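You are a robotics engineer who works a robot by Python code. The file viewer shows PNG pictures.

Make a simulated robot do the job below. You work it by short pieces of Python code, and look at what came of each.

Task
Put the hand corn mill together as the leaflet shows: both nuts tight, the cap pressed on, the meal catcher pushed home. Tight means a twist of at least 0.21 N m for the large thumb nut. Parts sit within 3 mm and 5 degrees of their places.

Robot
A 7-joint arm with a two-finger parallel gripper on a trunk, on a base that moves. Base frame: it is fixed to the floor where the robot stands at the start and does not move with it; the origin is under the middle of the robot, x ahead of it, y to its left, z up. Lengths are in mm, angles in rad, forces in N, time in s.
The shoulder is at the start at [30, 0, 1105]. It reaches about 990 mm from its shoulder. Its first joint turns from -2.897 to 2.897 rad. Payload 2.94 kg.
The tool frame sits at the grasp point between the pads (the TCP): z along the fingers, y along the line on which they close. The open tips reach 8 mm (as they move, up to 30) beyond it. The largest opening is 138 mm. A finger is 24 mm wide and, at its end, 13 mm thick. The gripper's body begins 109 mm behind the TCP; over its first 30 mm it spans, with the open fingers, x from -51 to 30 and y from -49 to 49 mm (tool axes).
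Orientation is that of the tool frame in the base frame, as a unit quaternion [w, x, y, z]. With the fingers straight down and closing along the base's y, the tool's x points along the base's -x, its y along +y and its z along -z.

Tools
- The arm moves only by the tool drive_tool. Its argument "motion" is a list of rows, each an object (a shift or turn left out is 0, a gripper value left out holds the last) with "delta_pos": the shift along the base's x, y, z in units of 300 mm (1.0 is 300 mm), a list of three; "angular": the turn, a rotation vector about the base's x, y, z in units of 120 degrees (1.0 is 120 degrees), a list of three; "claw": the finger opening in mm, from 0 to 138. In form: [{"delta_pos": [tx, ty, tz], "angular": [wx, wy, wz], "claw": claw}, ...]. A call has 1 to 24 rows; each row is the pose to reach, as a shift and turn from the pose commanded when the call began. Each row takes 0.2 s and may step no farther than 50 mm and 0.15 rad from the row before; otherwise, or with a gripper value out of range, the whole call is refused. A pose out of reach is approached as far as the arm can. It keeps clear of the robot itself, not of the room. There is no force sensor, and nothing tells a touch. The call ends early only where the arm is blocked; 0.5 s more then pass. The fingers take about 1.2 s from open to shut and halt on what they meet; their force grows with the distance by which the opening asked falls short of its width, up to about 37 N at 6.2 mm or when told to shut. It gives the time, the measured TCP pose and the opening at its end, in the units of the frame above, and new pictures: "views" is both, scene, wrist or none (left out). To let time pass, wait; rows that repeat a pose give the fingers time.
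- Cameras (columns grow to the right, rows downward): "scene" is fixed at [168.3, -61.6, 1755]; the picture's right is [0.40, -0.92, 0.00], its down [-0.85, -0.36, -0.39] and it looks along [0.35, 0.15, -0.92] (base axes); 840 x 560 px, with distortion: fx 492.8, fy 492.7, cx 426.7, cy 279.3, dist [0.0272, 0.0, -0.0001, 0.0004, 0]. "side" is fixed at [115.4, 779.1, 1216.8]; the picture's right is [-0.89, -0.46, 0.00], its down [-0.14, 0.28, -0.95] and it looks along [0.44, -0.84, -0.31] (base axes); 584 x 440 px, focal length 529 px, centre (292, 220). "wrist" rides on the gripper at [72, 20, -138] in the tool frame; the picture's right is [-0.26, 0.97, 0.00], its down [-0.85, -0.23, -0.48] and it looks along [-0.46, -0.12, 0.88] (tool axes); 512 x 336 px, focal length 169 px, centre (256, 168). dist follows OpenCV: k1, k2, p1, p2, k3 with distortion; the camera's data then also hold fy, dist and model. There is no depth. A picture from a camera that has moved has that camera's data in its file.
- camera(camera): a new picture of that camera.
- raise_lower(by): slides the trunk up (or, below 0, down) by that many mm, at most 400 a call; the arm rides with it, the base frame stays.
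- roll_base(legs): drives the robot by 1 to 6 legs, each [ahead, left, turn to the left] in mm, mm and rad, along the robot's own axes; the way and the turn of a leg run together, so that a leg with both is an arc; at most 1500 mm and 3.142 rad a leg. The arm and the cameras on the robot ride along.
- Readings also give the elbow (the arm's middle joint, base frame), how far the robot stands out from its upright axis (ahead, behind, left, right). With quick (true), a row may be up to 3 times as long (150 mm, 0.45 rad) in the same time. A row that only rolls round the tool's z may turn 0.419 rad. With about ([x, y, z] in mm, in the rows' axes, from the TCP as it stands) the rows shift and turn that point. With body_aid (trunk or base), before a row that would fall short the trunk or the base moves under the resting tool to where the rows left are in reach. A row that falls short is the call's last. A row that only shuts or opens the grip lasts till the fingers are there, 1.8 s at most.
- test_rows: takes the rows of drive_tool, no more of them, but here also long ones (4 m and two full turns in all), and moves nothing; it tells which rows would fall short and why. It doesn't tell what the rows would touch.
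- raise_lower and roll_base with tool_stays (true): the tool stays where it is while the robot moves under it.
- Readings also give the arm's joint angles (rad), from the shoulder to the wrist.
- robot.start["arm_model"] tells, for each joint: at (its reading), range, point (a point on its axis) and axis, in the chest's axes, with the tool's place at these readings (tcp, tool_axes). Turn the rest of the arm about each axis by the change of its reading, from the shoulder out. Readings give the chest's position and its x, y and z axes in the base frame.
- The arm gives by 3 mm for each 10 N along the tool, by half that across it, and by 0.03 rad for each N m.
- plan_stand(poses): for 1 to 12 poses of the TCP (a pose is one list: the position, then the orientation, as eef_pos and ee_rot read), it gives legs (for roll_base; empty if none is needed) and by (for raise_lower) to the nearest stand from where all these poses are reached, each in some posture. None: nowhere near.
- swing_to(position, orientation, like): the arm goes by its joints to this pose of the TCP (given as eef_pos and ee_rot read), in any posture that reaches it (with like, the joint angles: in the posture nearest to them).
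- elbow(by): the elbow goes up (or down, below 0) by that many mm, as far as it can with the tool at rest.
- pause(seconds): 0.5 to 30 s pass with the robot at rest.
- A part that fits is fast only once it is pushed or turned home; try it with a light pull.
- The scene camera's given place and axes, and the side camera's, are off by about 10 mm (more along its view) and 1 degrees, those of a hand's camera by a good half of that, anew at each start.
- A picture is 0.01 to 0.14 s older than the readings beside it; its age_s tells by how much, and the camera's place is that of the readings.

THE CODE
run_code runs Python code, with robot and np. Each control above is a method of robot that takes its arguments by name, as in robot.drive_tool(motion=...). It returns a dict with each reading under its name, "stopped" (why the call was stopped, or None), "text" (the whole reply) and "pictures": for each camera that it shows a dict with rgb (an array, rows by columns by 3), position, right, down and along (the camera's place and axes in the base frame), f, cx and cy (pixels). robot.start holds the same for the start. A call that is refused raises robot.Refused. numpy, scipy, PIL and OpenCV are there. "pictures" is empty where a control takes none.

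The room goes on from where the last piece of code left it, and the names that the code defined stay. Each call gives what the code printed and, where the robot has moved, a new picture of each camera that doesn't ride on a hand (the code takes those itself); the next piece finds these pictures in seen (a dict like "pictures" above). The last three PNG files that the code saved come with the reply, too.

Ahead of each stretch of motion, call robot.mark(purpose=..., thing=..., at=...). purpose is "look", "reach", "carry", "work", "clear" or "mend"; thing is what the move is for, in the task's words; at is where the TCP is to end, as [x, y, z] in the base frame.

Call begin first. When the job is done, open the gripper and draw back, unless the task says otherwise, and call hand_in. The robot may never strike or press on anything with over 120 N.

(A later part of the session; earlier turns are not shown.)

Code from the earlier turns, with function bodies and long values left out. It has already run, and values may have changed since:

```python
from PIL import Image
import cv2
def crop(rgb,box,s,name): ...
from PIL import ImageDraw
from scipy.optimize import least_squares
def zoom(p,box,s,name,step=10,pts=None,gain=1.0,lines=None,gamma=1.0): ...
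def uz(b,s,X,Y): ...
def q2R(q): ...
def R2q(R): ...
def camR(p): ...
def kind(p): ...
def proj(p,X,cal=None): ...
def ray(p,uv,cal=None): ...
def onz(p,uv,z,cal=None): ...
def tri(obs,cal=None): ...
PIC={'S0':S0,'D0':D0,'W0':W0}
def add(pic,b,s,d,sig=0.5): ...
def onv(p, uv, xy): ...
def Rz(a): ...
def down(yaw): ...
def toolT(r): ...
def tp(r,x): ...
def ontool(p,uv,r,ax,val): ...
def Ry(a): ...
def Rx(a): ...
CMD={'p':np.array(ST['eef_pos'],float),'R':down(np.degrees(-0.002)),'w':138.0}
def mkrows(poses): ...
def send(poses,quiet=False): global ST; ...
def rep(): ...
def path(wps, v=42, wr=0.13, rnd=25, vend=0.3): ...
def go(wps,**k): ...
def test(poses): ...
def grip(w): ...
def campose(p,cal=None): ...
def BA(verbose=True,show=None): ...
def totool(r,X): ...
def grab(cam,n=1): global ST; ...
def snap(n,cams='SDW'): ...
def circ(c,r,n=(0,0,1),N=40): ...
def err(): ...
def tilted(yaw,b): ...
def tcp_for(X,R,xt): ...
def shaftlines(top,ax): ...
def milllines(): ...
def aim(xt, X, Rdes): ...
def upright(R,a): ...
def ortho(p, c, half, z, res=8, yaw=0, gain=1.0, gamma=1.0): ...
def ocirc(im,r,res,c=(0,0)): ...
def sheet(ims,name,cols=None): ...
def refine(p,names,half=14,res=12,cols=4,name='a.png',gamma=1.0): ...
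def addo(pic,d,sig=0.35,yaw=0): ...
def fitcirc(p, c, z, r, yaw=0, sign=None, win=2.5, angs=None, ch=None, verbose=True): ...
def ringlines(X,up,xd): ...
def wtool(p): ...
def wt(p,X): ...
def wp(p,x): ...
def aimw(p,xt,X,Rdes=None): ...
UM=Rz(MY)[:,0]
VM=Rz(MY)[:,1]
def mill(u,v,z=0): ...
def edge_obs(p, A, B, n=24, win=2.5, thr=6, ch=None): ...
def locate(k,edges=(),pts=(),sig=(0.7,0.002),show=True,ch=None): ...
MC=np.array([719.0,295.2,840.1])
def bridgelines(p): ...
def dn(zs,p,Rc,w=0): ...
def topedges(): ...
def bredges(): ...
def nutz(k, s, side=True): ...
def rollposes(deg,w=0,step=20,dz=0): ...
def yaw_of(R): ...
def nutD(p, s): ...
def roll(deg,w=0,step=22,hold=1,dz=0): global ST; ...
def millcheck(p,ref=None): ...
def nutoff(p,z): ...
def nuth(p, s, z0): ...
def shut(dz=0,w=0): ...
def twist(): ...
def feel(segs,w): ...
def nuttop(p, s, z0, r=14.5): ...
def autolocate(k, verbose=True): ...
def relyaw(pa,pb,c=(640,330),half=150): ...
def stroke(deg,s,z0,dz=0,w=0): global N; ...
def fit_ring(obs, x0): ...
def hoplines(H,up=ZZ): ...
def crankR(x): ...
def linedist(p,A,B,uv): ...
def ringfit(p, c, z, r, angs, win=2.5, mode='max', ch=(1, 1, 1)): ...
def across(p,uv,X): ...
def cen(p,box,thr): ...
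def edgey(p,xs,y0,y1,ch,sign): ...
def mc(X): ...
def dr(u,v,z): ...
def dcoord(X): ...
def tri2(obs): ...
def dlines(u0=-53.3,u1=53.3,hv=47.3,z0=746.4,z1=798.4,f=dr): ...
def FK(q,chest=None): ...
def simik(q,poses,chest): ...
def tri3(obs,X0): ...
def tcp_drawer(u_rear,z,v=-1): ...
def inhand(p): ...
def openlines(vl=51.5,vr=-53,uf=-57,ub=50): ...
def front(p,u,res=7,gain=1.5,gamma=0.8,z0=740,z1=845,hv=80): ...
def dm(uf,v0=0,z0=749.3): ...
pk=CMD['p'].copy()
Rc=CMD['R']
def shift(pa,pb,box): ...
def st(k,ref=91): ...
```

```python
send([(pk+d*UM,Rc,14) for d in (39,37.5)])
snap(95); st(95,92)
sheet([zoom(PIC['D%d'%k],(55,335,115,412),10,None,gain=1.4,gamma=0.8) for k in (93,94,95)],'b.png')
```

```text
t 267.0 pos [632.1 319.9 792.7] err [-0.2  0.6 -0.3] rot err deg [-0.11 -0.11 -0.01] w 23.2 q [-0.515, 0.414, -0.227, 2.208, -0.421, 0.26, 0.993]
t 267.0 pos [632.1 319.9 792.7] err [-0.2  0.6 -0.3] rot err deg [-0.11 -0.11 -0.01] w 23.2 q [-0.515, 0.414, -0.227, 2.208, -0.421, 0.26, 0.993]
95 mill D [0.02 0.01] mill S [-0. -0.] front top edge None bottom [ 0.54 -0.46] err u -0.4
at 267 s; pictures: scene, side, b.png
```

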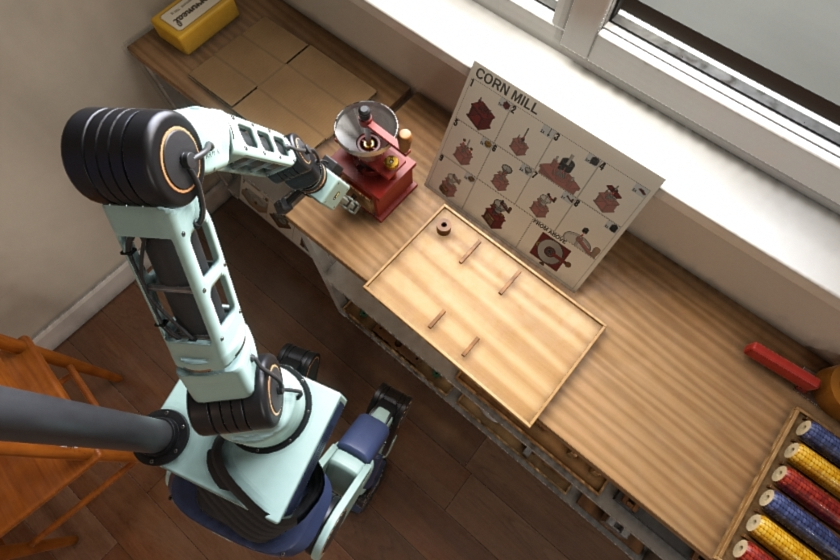

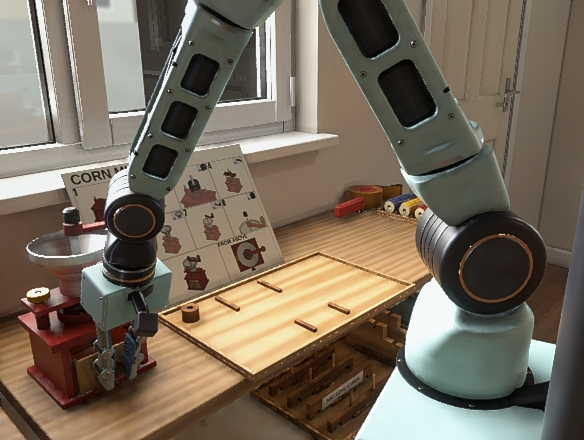

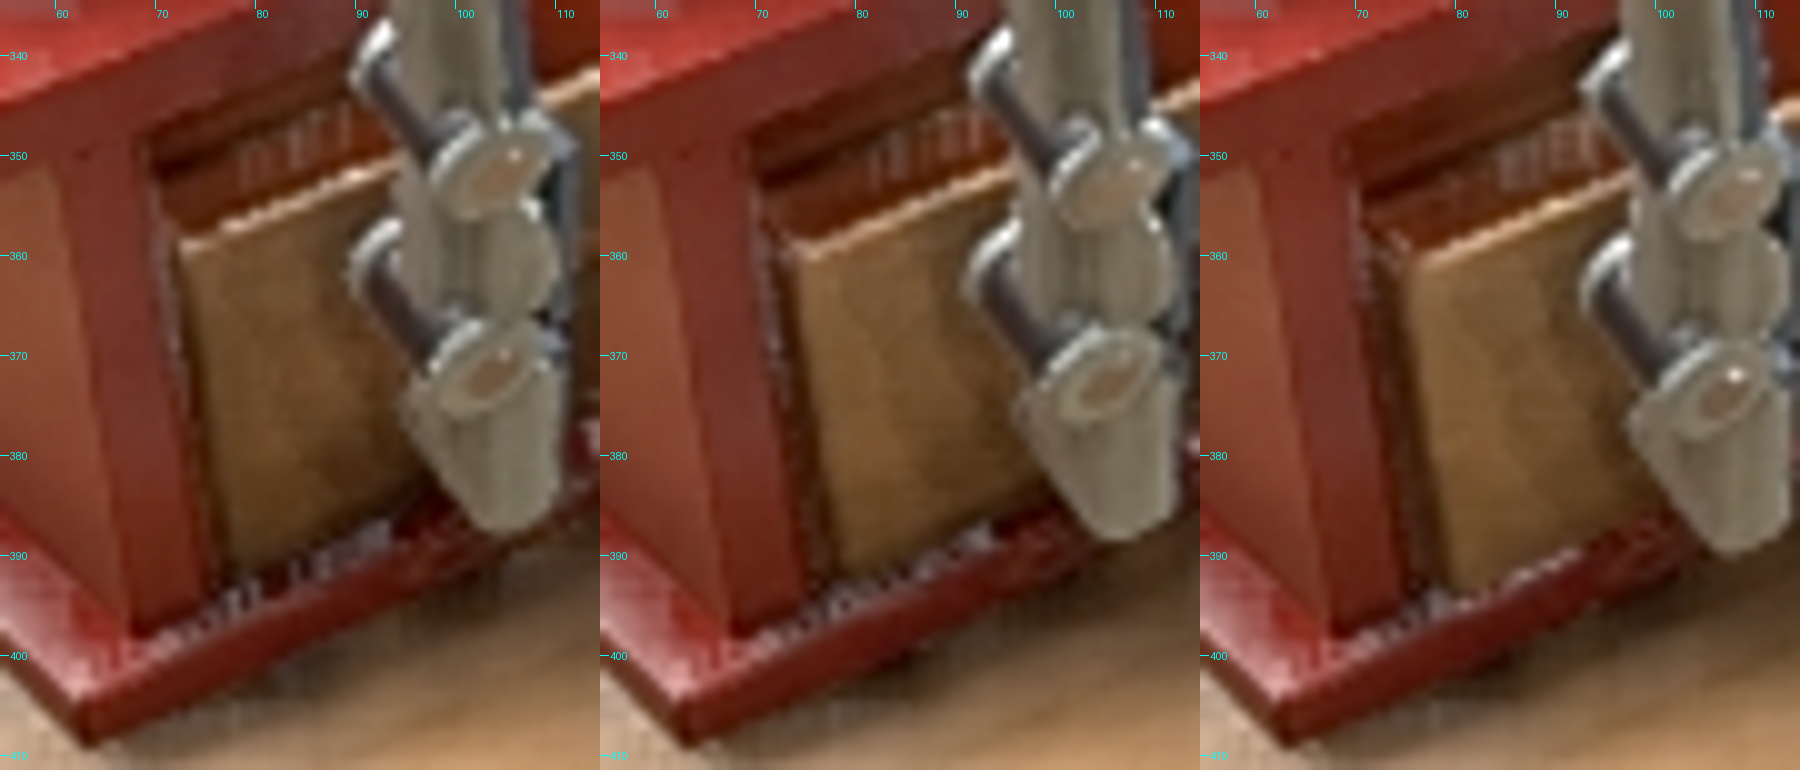

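```python
# inner depth from the two back corners (W88) and the back-right floor corner (D72)
def hit_v(p,uv,v):
    a=np.array(campose(p)[1]); X=onz(p,uv,760.); d=X-a; t=(v-(a-MC)@VM)/(d@VM); return mc(a+t*d)
Xl=mill(-58,38.3); Xl[2]=818; Xr=mill(-58,-28.2); Xr[2]=818
cam=mc(campose(W88)[1]); print('cam',cam)
for w in (98,100,102,104):
    s=w/(38.3+28.2); print('inner width',w,'-> back at u',cam[0]+(-58-cam[0])*s,'centre v',cam[1]+(5.05-cam[1])*s)
b=(15,290); uv=uz(b,9,805,445)
for z in (748.5,749.3,750,751): print(z,mc(onz(D72,uv,z)), mc(onz(D72,uz(b,9,1152,662),z)),mc(onz(D72,uz(b,9,1197,640),z)),mc(onz(D72,uz(b,9,178,672),z)),mc(onz(D72,uz(b,9,484,975),z)))
# best views of the leaflet's last panel
c=[]
fa=tri3([(S84,(550,251)),(D84,(247.5,254.5))],[700,-100,800])[0]; print(fa)
for k,p in PIC.items():
    if k[0]!='W': continue
    uv=proj(p,fa); d=np.linalg.norm(fa-p['position'])
    if 20<uv[0]<490 and 20<uv[1]<250 and (fa-p['position'])@np.array(p['along'])>0: c.append((round(d),k,uv.round()))
c.sort(key=lambda x:x[0]); print(c[:10])
sheet([zoom(PIC[x[1]],(x[2][0]-50,x[2][1]-50,x[2][0]+50,x[2][1]+50),4.5,None,step=0) for x in c[:8]],'a.png',cols=4)
```

```text
cam [-286.1   17.8  907. ]
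inner width 98 -> back at u 50.047368421052624 centre v -0.9894736842105232
inner width 100 -> back at u 56.90751879699246 centre v -1.3729323308270658
inner width 102 -> back at u 63.7676691729323 centre v -1.7563909774436084
inner width 104 -> back at u 70.6278195488722 centre v -2.1398496240601474
748.5 [ 57.2 -50.4 748.5] [-53.7 -57.1 748.5] [-53.4 -66.1 748.5] [ 66.7  61.  748.5] [-53.5  61.3 748.5]
749.3 [ 55.9 -49.8 749.3] [-54.8 -56.5 749.3] [-54.5 -65.5 749.3] [ 65.4  61.4 749.3] [-54.6  61.7 749.3]
750 [ 54.8 -49.3 750. ] [-55.8 -55.9 750. ] [-55.5 -65.  750. ] [ 64.2  61.8 750. ] [-55.6  62.  750. ]
751 [ 53.1 -48.6 751. ] [-57.2 -55.2 751. ] [-56.9 -64.2 751. ] [ 62.5  62.3 751. ] [-57.   62.5 751. ]
[ 700. -130.  783.]
[(198, 'W24', array([274., 217.])), (208, 'W14', array([140., 124.])), (220, 'W25', array([271., 201.])), (223, 'W23', array([271., 196.])), (225, 'W71', array([430., 168.])), (246, 'W13', array([166., 125.])), (250, 'W70', array([399., 152.])), (281, 'W19', array([ 33., 178.])), (303, 'W18', array([ 75., 162.])), (309, 'W62', array([303., 247.]))]
at 267 s; pictures: a.png
```

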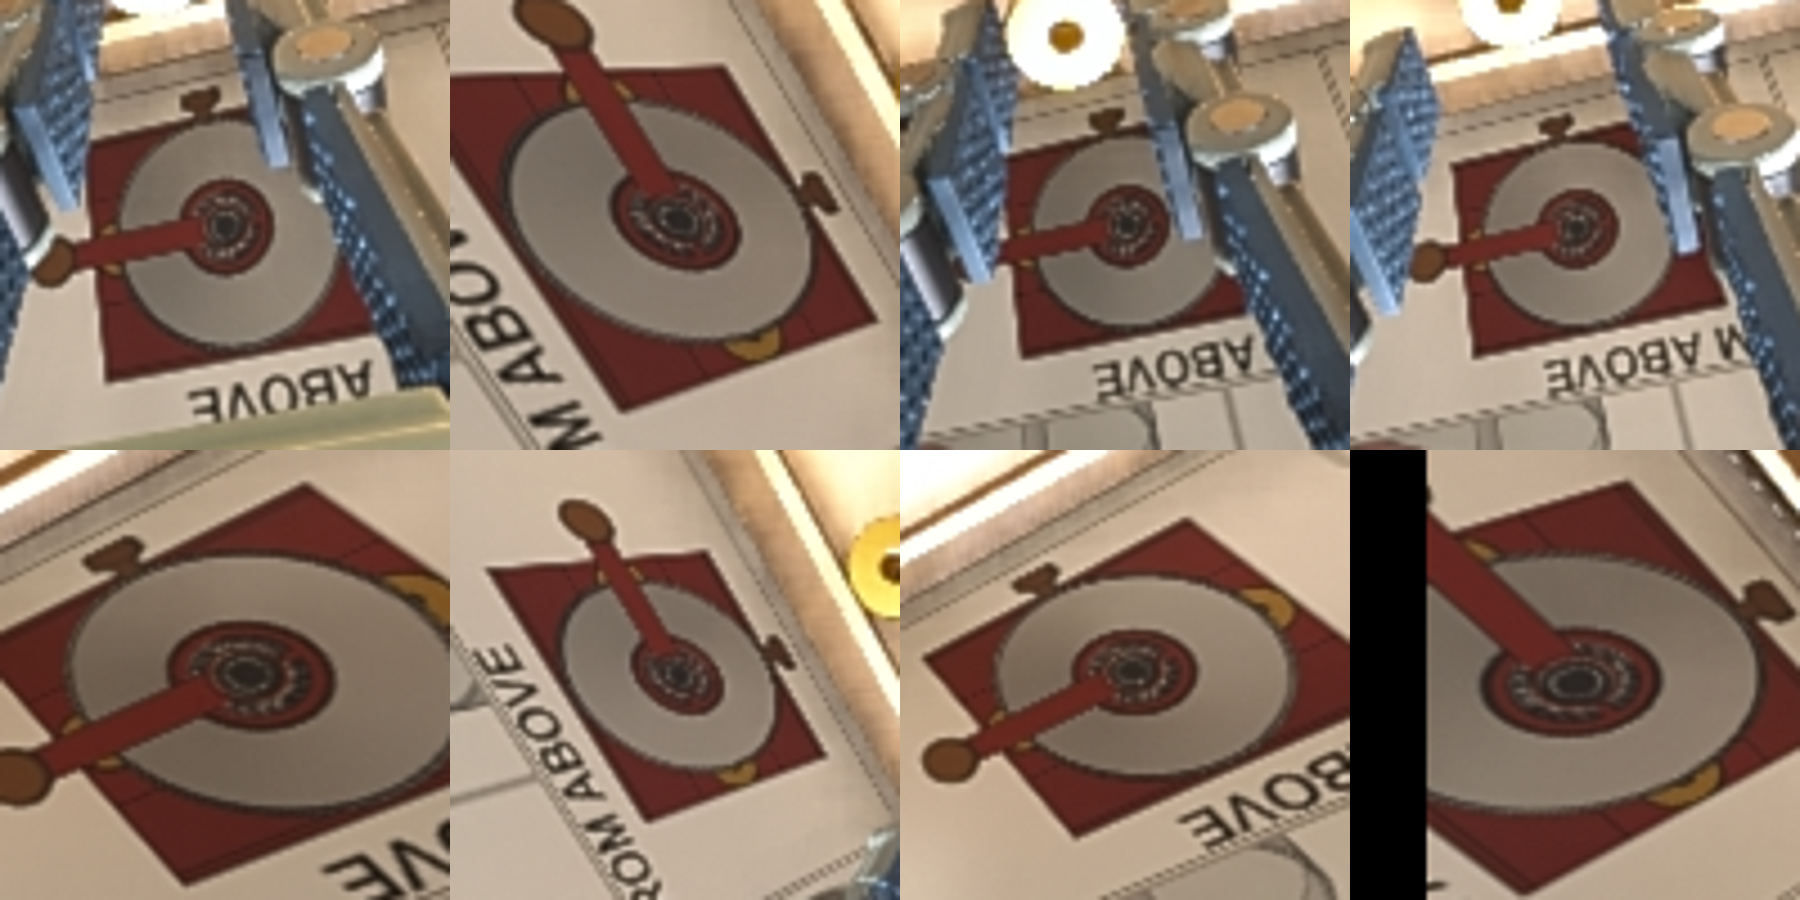

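```python
def rect(p,uvs,res=5,gain=1.5):
    # corners: front-right, front-left, back-left, back-right of the base (128 x 149)
    dst=np.array([[74.5,64],[-74.5,64],[-74.5,-64],[74.5,-64]])*res+[110*res,80*res]
    H=cv2.getPerspectiveTransform(np.float32(uvs),np.float32(dst))
    im=cv2.warpPerspective(p['rgb'],H,(230*res,175*res),flags=cv2.INTER_CUBIC); im=Image.fromarray(np.clip(im*gain,0,255).astype(np.uint8)); d=ImageDraw.Draw(im)
    for u in range(-90,-49,5): y=(80-u)*res; d.line([70*res,y,85*res,y],fill=(0,255,255)); d.text((62*res,y-5),str(u),fill=(0,255,255))
    return im
b=(166-50,125-50)
uv=[uz(b,4.5,X-450,Y-450) for X,Y in ((708,551),(826,755),(647,824),(486,569))]
rect(W13,uv).save('a.png')
# the knob at the stop (pictures 92, 93): head's face centre from the wrist and side pictures
for k in (92,93):
    W=PIC['W%d'%k]; print(k,'knob head centre',mc(wp(W,np.array([-5.3,0.0,14.3]))))
b=(55,335)
print('front top-left corner at stop',mc(onz(D92,uz(b,10,190,247),802)),mc(onz(D93,uz(b,10,780-600,247),802)))
print('front bottom-left corner at stop',mc(onz(D92,uz(b,10,238,572),750)),mc(onz(D93,uz(b,10,832-600,573),750)))
```

```text
92 knob head centre [-74.5  -0.3 781.5]
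93 knob head centre [-73.6   0.8 781.2]
front top-left corner at stop [-49.9  44.7 802. ] [-48.9  45.6 802. ]
front bottom-left corner at stop [-52.4  45.9 750. ] [-52.   46.6 750. ]
at 267 s; pictures: a.png
```

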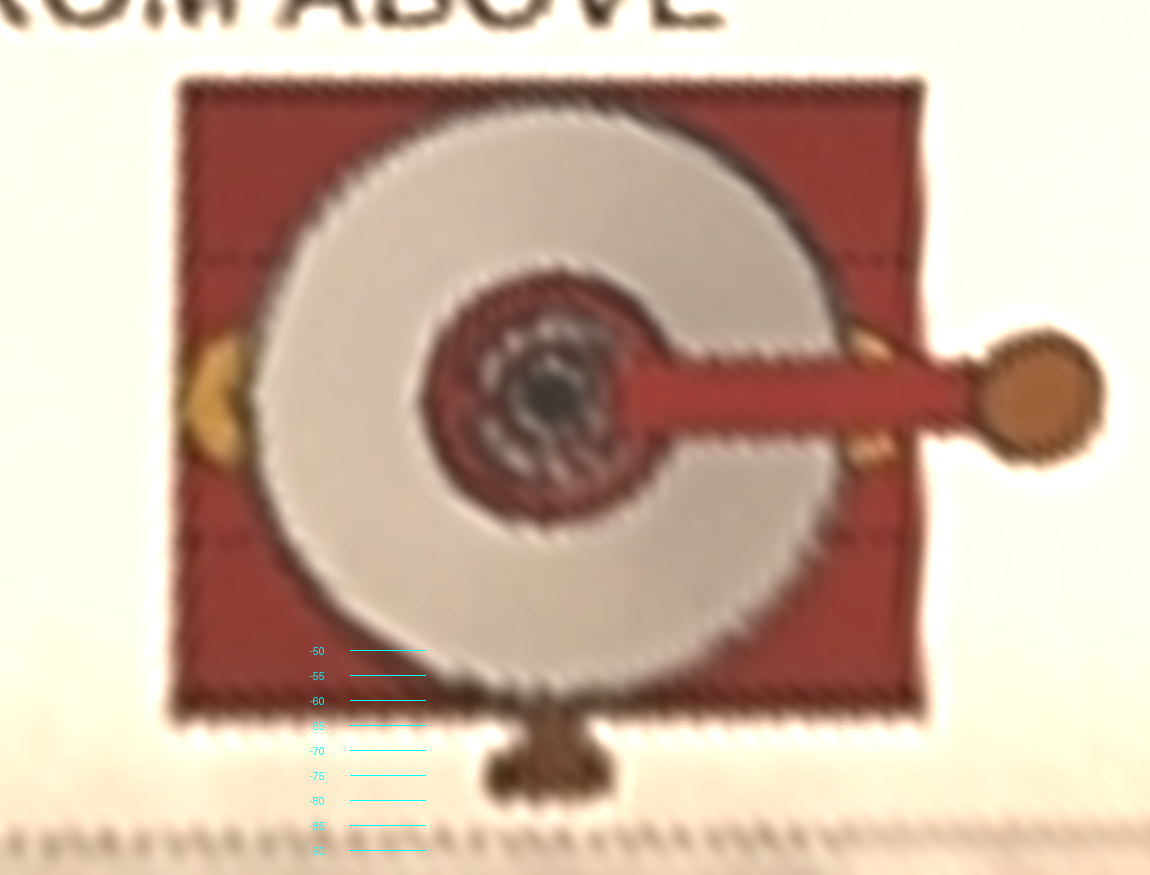

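```python
pk2=pk-0.4*VM
send([(pk2+d*UM,Rc,14) for d in (41,44,47,49.5,50.5,50.5)])
snap(96); st(96,92)
robot.mark(purpose="clear",thing="meal catcher",at=(pk2-20*UM+[0,0,95]).round(1).tolist())
send([(pk2+46*UM,Rc,14),(pk2+46*UM,Rc,48)])
snap(97); st(97,92)
sheet([zoom(PIC['D%d'%k],(55,335,115,412),10,None,gain=1.4,gamma=0.8) for k in (92,96,97)],'b.png')
```

```text
t 268.4 pos [638.9 316.6 792. ] err [-5.8  1.3 -1. ] rot err deg [0.05 0.23 0.02] w 23.2 q [-0.471, 0.424, -0.197, 2.183, -0.405, 0.276, 0.956]
t 268.4 pos [638.9 316.6 792. ] err [-5.8  1.3 -1. ] rot err deg [0.05 0.23 0.02] w 23.2 q [-0.471, 0.424, -0.197, 2.183, -0.405, 0.276, 0.956]
96 mill D [ 0.01 -0.01] mill S [0.02 0.03] front top edge [ 0.46 -0.36] bottom [-0.01 -0.39] err u -5.9
t 269.2 pos [639.7 315.6 792.6] err [-0.7 -1.  -0.4] rot err deg [-0.17  0.26 -0.02] w 48.1 q [-0.468, 0.424, -0.195, 2.18, -0.403, 0.276, 0.953]
t 269.2 pos [639.7 315.6 792.6] err [-0.7 -1.  -0.4] rot err deg [-0.17  0.26 -0.02] w 48.1 q [-0.468, 0.424, -0.195, 2.18, -0.403, 0.276, 0.953]
97 mill D [0.03 0.02] mill S [0.03 0.01] front top edge [7.   2.39] bottom None err u -0.4
at 269 s; pictures: scene, side, b.png
```

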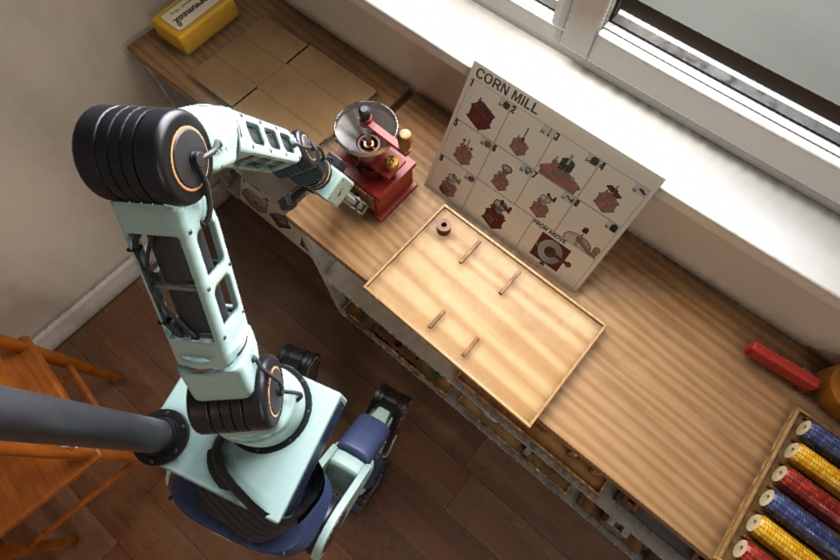

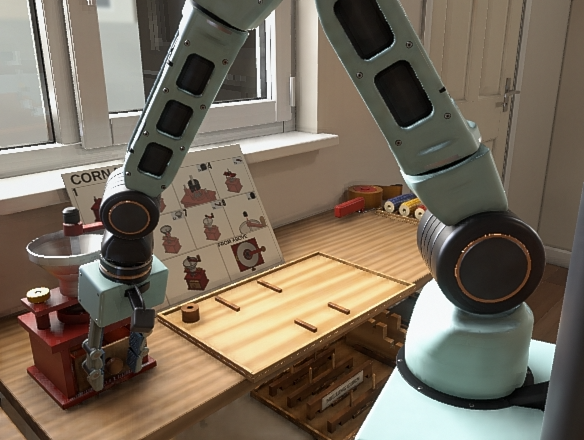

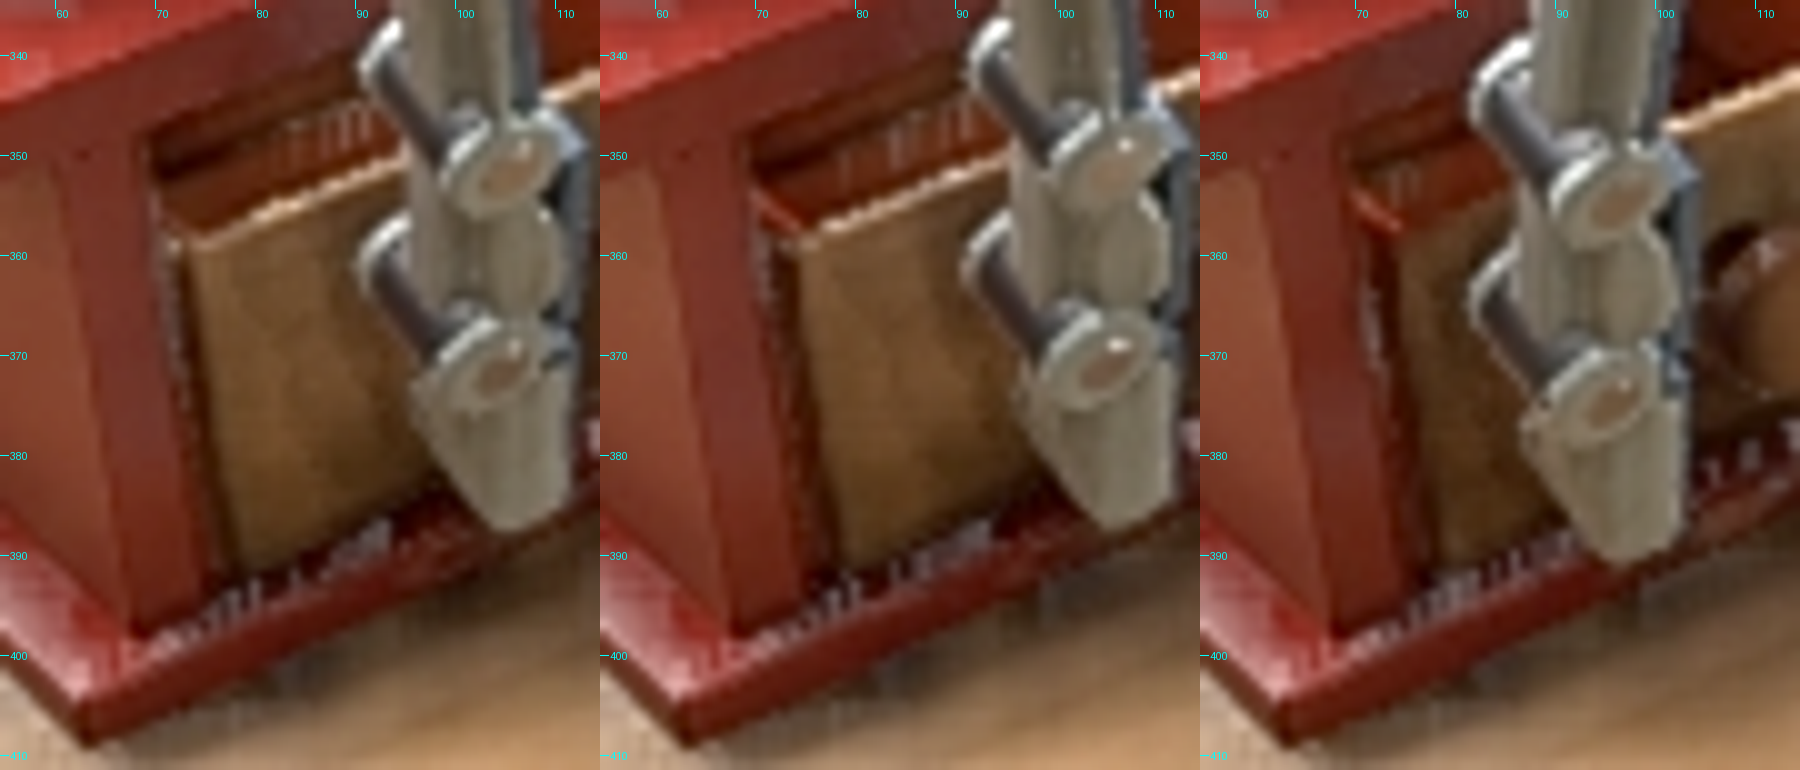

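```python
end=np.array([560,245,900.])
robot.mark(purpose="clear",thing="corn mill",at=end.tolist())
send(path([(CMD['p']-42*UM+[0,0,14],None,55),(end,None,70)],v=36,rnd=25))
snap(98)
zoom(D98,(10,175,170,415),5,'a.png',step=20,gain=1.3,gamma=0.85)
zoom(S98,(320,90,430,230),8,'b.png',step=20,gain=1.2,gamma=0.9)
zoom(W98,(0,0,512,336),2.5,'c.png',step=50)
print(shift(D72,D98,(22,360,62,412)),shift(S72,S98,(380,180,420,226)))
```

```text
t 270.9 pos [559.7 245.  899. ] err [-0.3  0.  -1. ] rot err deg [0.11 0.11 0.26] w 69.4 q [-0.41, -0.047, -0.264, 2.393, -0.319, 0.494, 0.679]
t 270.9 pos [559.7 245.  899. ] err [-0.3  0.  -1. ] rot err deg [0.11 0.11 0.26] w 69.4 q [-0.41, -0.047, -0.264, 2.393, -0.319, 0.494, 0.679]
[0.02 0.03] [ 0.02 -0.01]
at 271 s; pictures: scene, side, a.png, b.png, c.png
```

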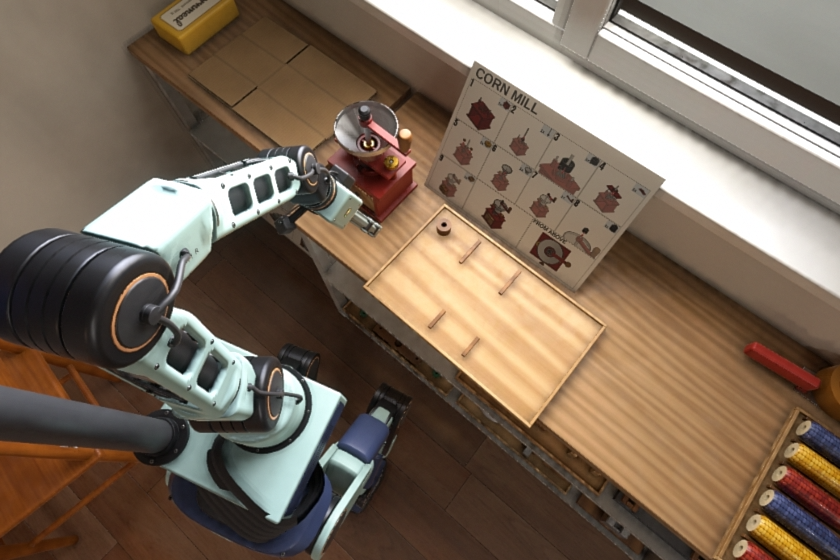

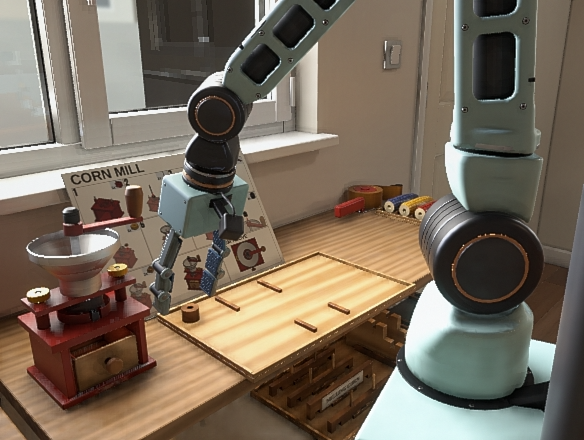

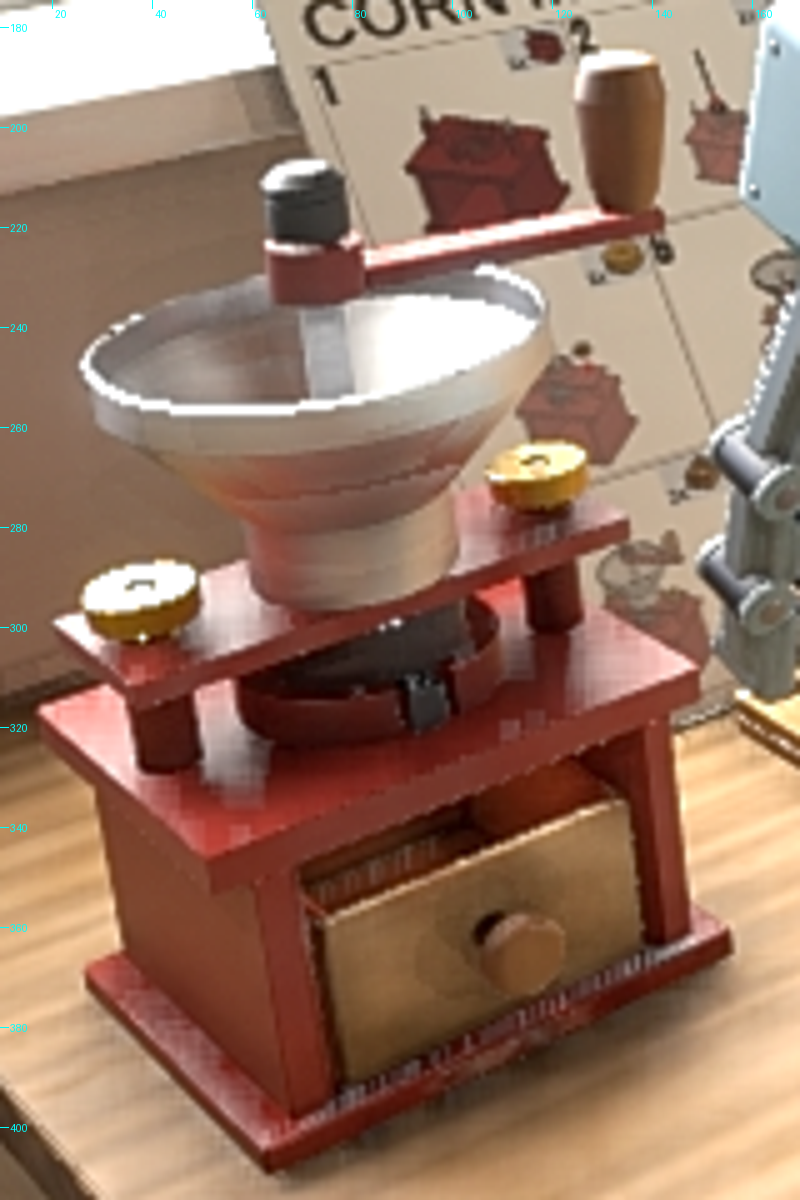

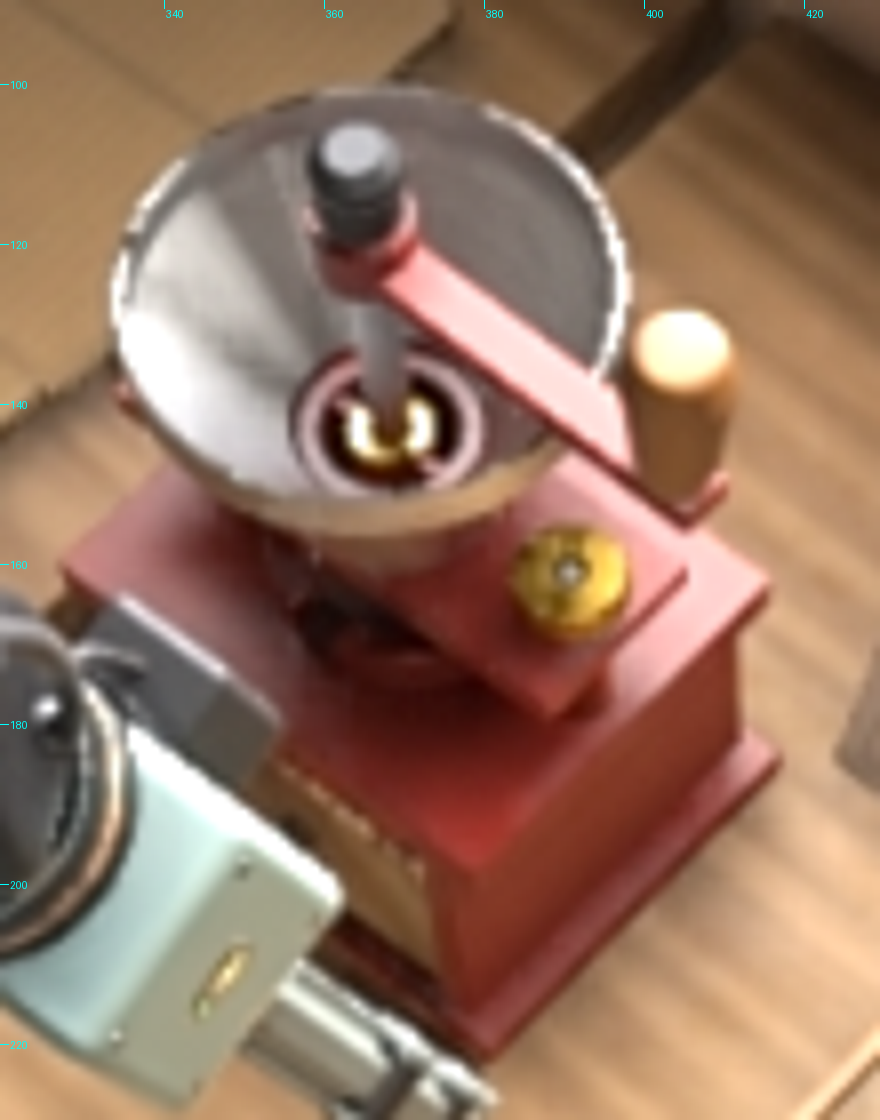

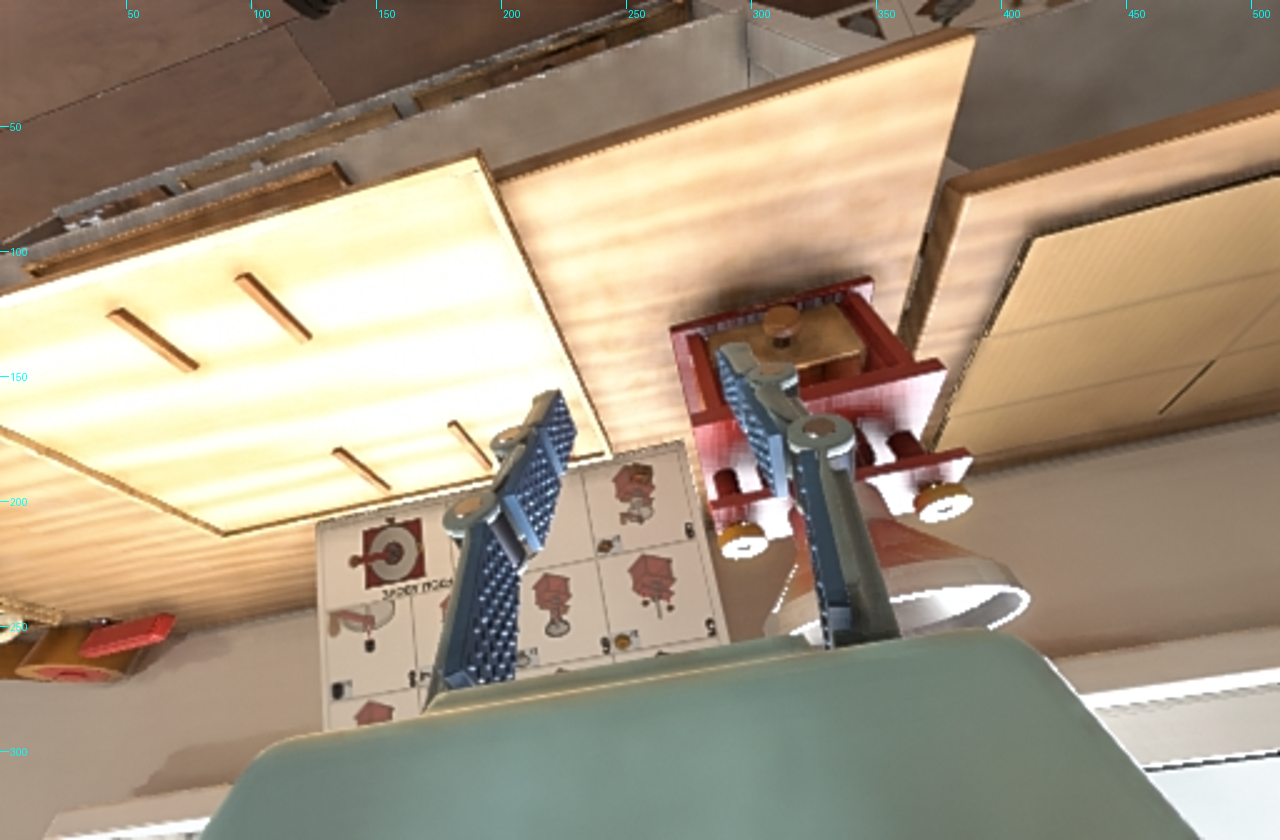

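```python
def tri4(obs,X0):
    s=least_squares(lambda X:np.concatenate([proj(p,X)-uv for p,uv in obs]),X0); return s.x,s.fun.round(1)
Kn,f=tri4([(S98,uz((320,90),8,682,350)),(D98,uz((10,175),5,620,59))],[690,200,1016]); m=mc(Kn); print('crank knob top',m,f,'angle off -v',np.degrees(np.arctan2(m[0],-m[1])).round(1))
Cp,f=tri4([(S98,uz((320,90),8,352,150)),(D98,uz((10,175),5,303,166))],[719,295,1003]); print('cap top',mc(Cp),f)
b=(10,175)
for n,(X,Y),z in (('TL',(320,915),802.3),('TR',(626,796),802.3),('BL',(346,1084),750.3),('BR',(644,944),750.3)): print(n,mc(onz(D98,uz(b,5,X,Y),z)))
Kd,f=tri4([(W98,uz((0,0),2.5,782,323)),(D98,uz(b,5,523,953))],mill(-75,0)-[0,0,60]); print('drawer knob',mc(Kd),f)
for n,box in (('left nut',(24,284,52,305)),('right nut',(105,261,129,279)),('hopper',(26,250,100,298))): print(n,shift(D62,D98,box))
L=dm(-55,-0.5,750.3)
zoom(D98,(50,315,160,412),9,'a.png',lines=[proj(D98,np.array([L[0][1],L[0][2],L[1][2],L[1][1],L[0][1]]))],gain=1.3,gamma=0.85)
```

```text
crank knob top [  -0.3 -102.  1015.6] [-0.  -0.1  0.1  0.1] angle off -v -0.2
cap top [  -0.1   -1.3 1004. ] [-0.  -0.1  0.1  0. ]
TL [-46.2  42.9 802.3]
TR [-51.1 -50.8 802.3]
BL [-52.4  45.3 750.3]
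BR [-52.  -50.8 750.3]
drawer knob [-73.3  -2.2 780.2] [0.1 0.2 0.1 0.1]
left nut [-0.01  0.03]
right nut [ 0.04 -0.03]
hopper [-0.02  0.04]
at 271 s; pictures: a.png
```

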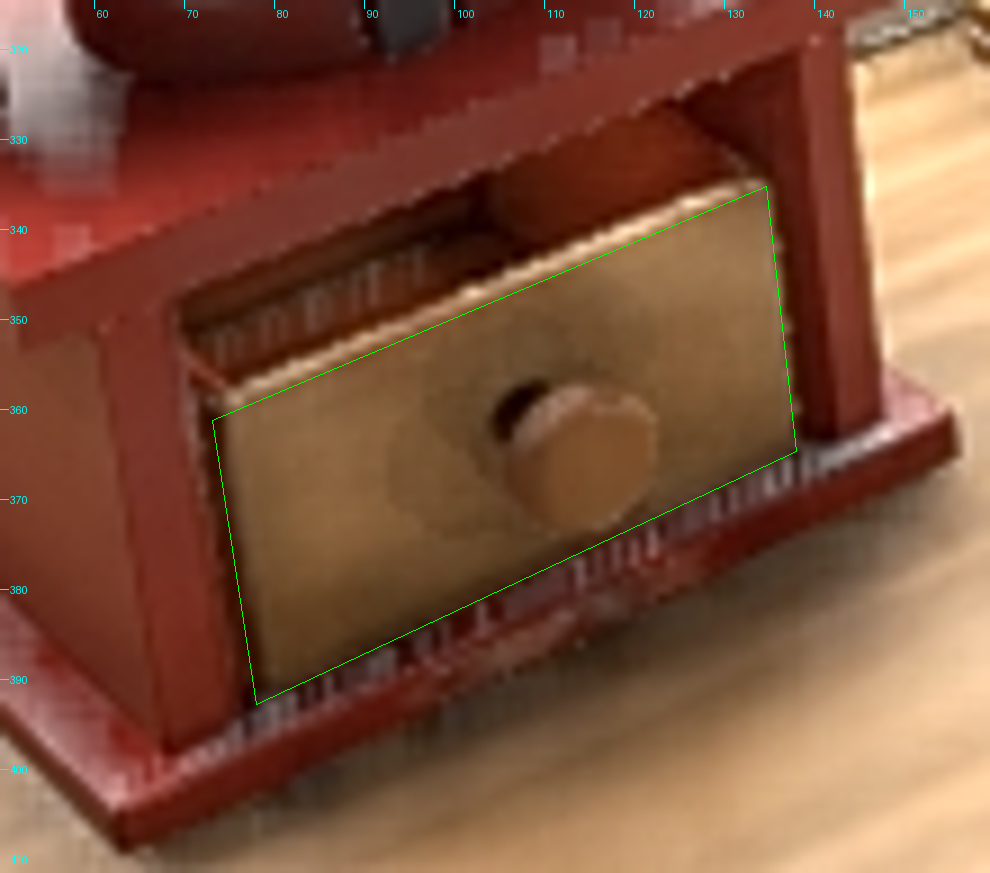

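```python
ST=robot.pause(seconds=2)
snap(99)
for n,box in (('left nut',(24,284,52,305)),('right nut',(105,261,129,279)),('hopper',(26,250,100,298)),('cap',(58,203,84,238)),('crank knob',(120,180,146,224)),('catcher',(70,333,140,395))): print(n,shift(D98,D99,box))
print('tray',shift(S60,S99,(560,290,615,350)),'leaflet',shift(S60,S99,(470,60,660,200)))
```

```text
t 272.9 pos [560.  245.2 898.9] err [ 0.   0.2 -1.1] rot err deg [0.02 0.12 0.13] w 69.4 q [-0.41, -0.045, -0.262, 2.391, -0.323, 0.496, 0.682]
left nut [0. 0.]
right nut [ 0. -0.]
hopper [0. 0.]
cap [ 0.01 -0.  ]
crank knob [0. 0.]
catcher [-0.    0.01]
tray [-0.02  0.1 ] leaflet [-0.  0.]
at 273 s; pictures: scene, side
```

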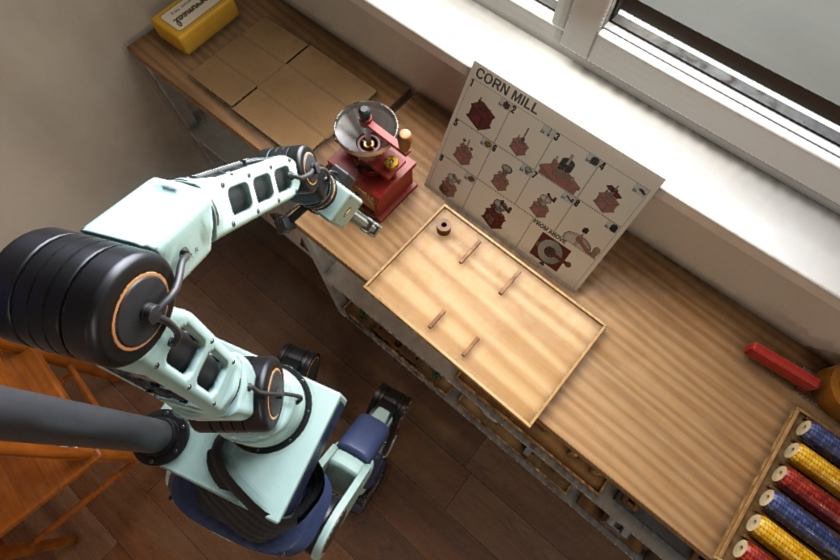

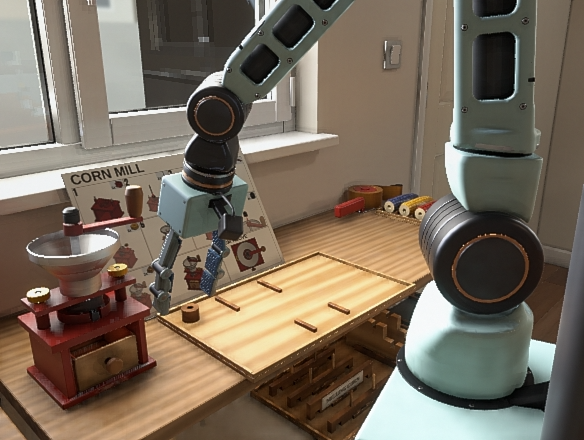

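Request:
hand_in()

```text
Handed in.
```

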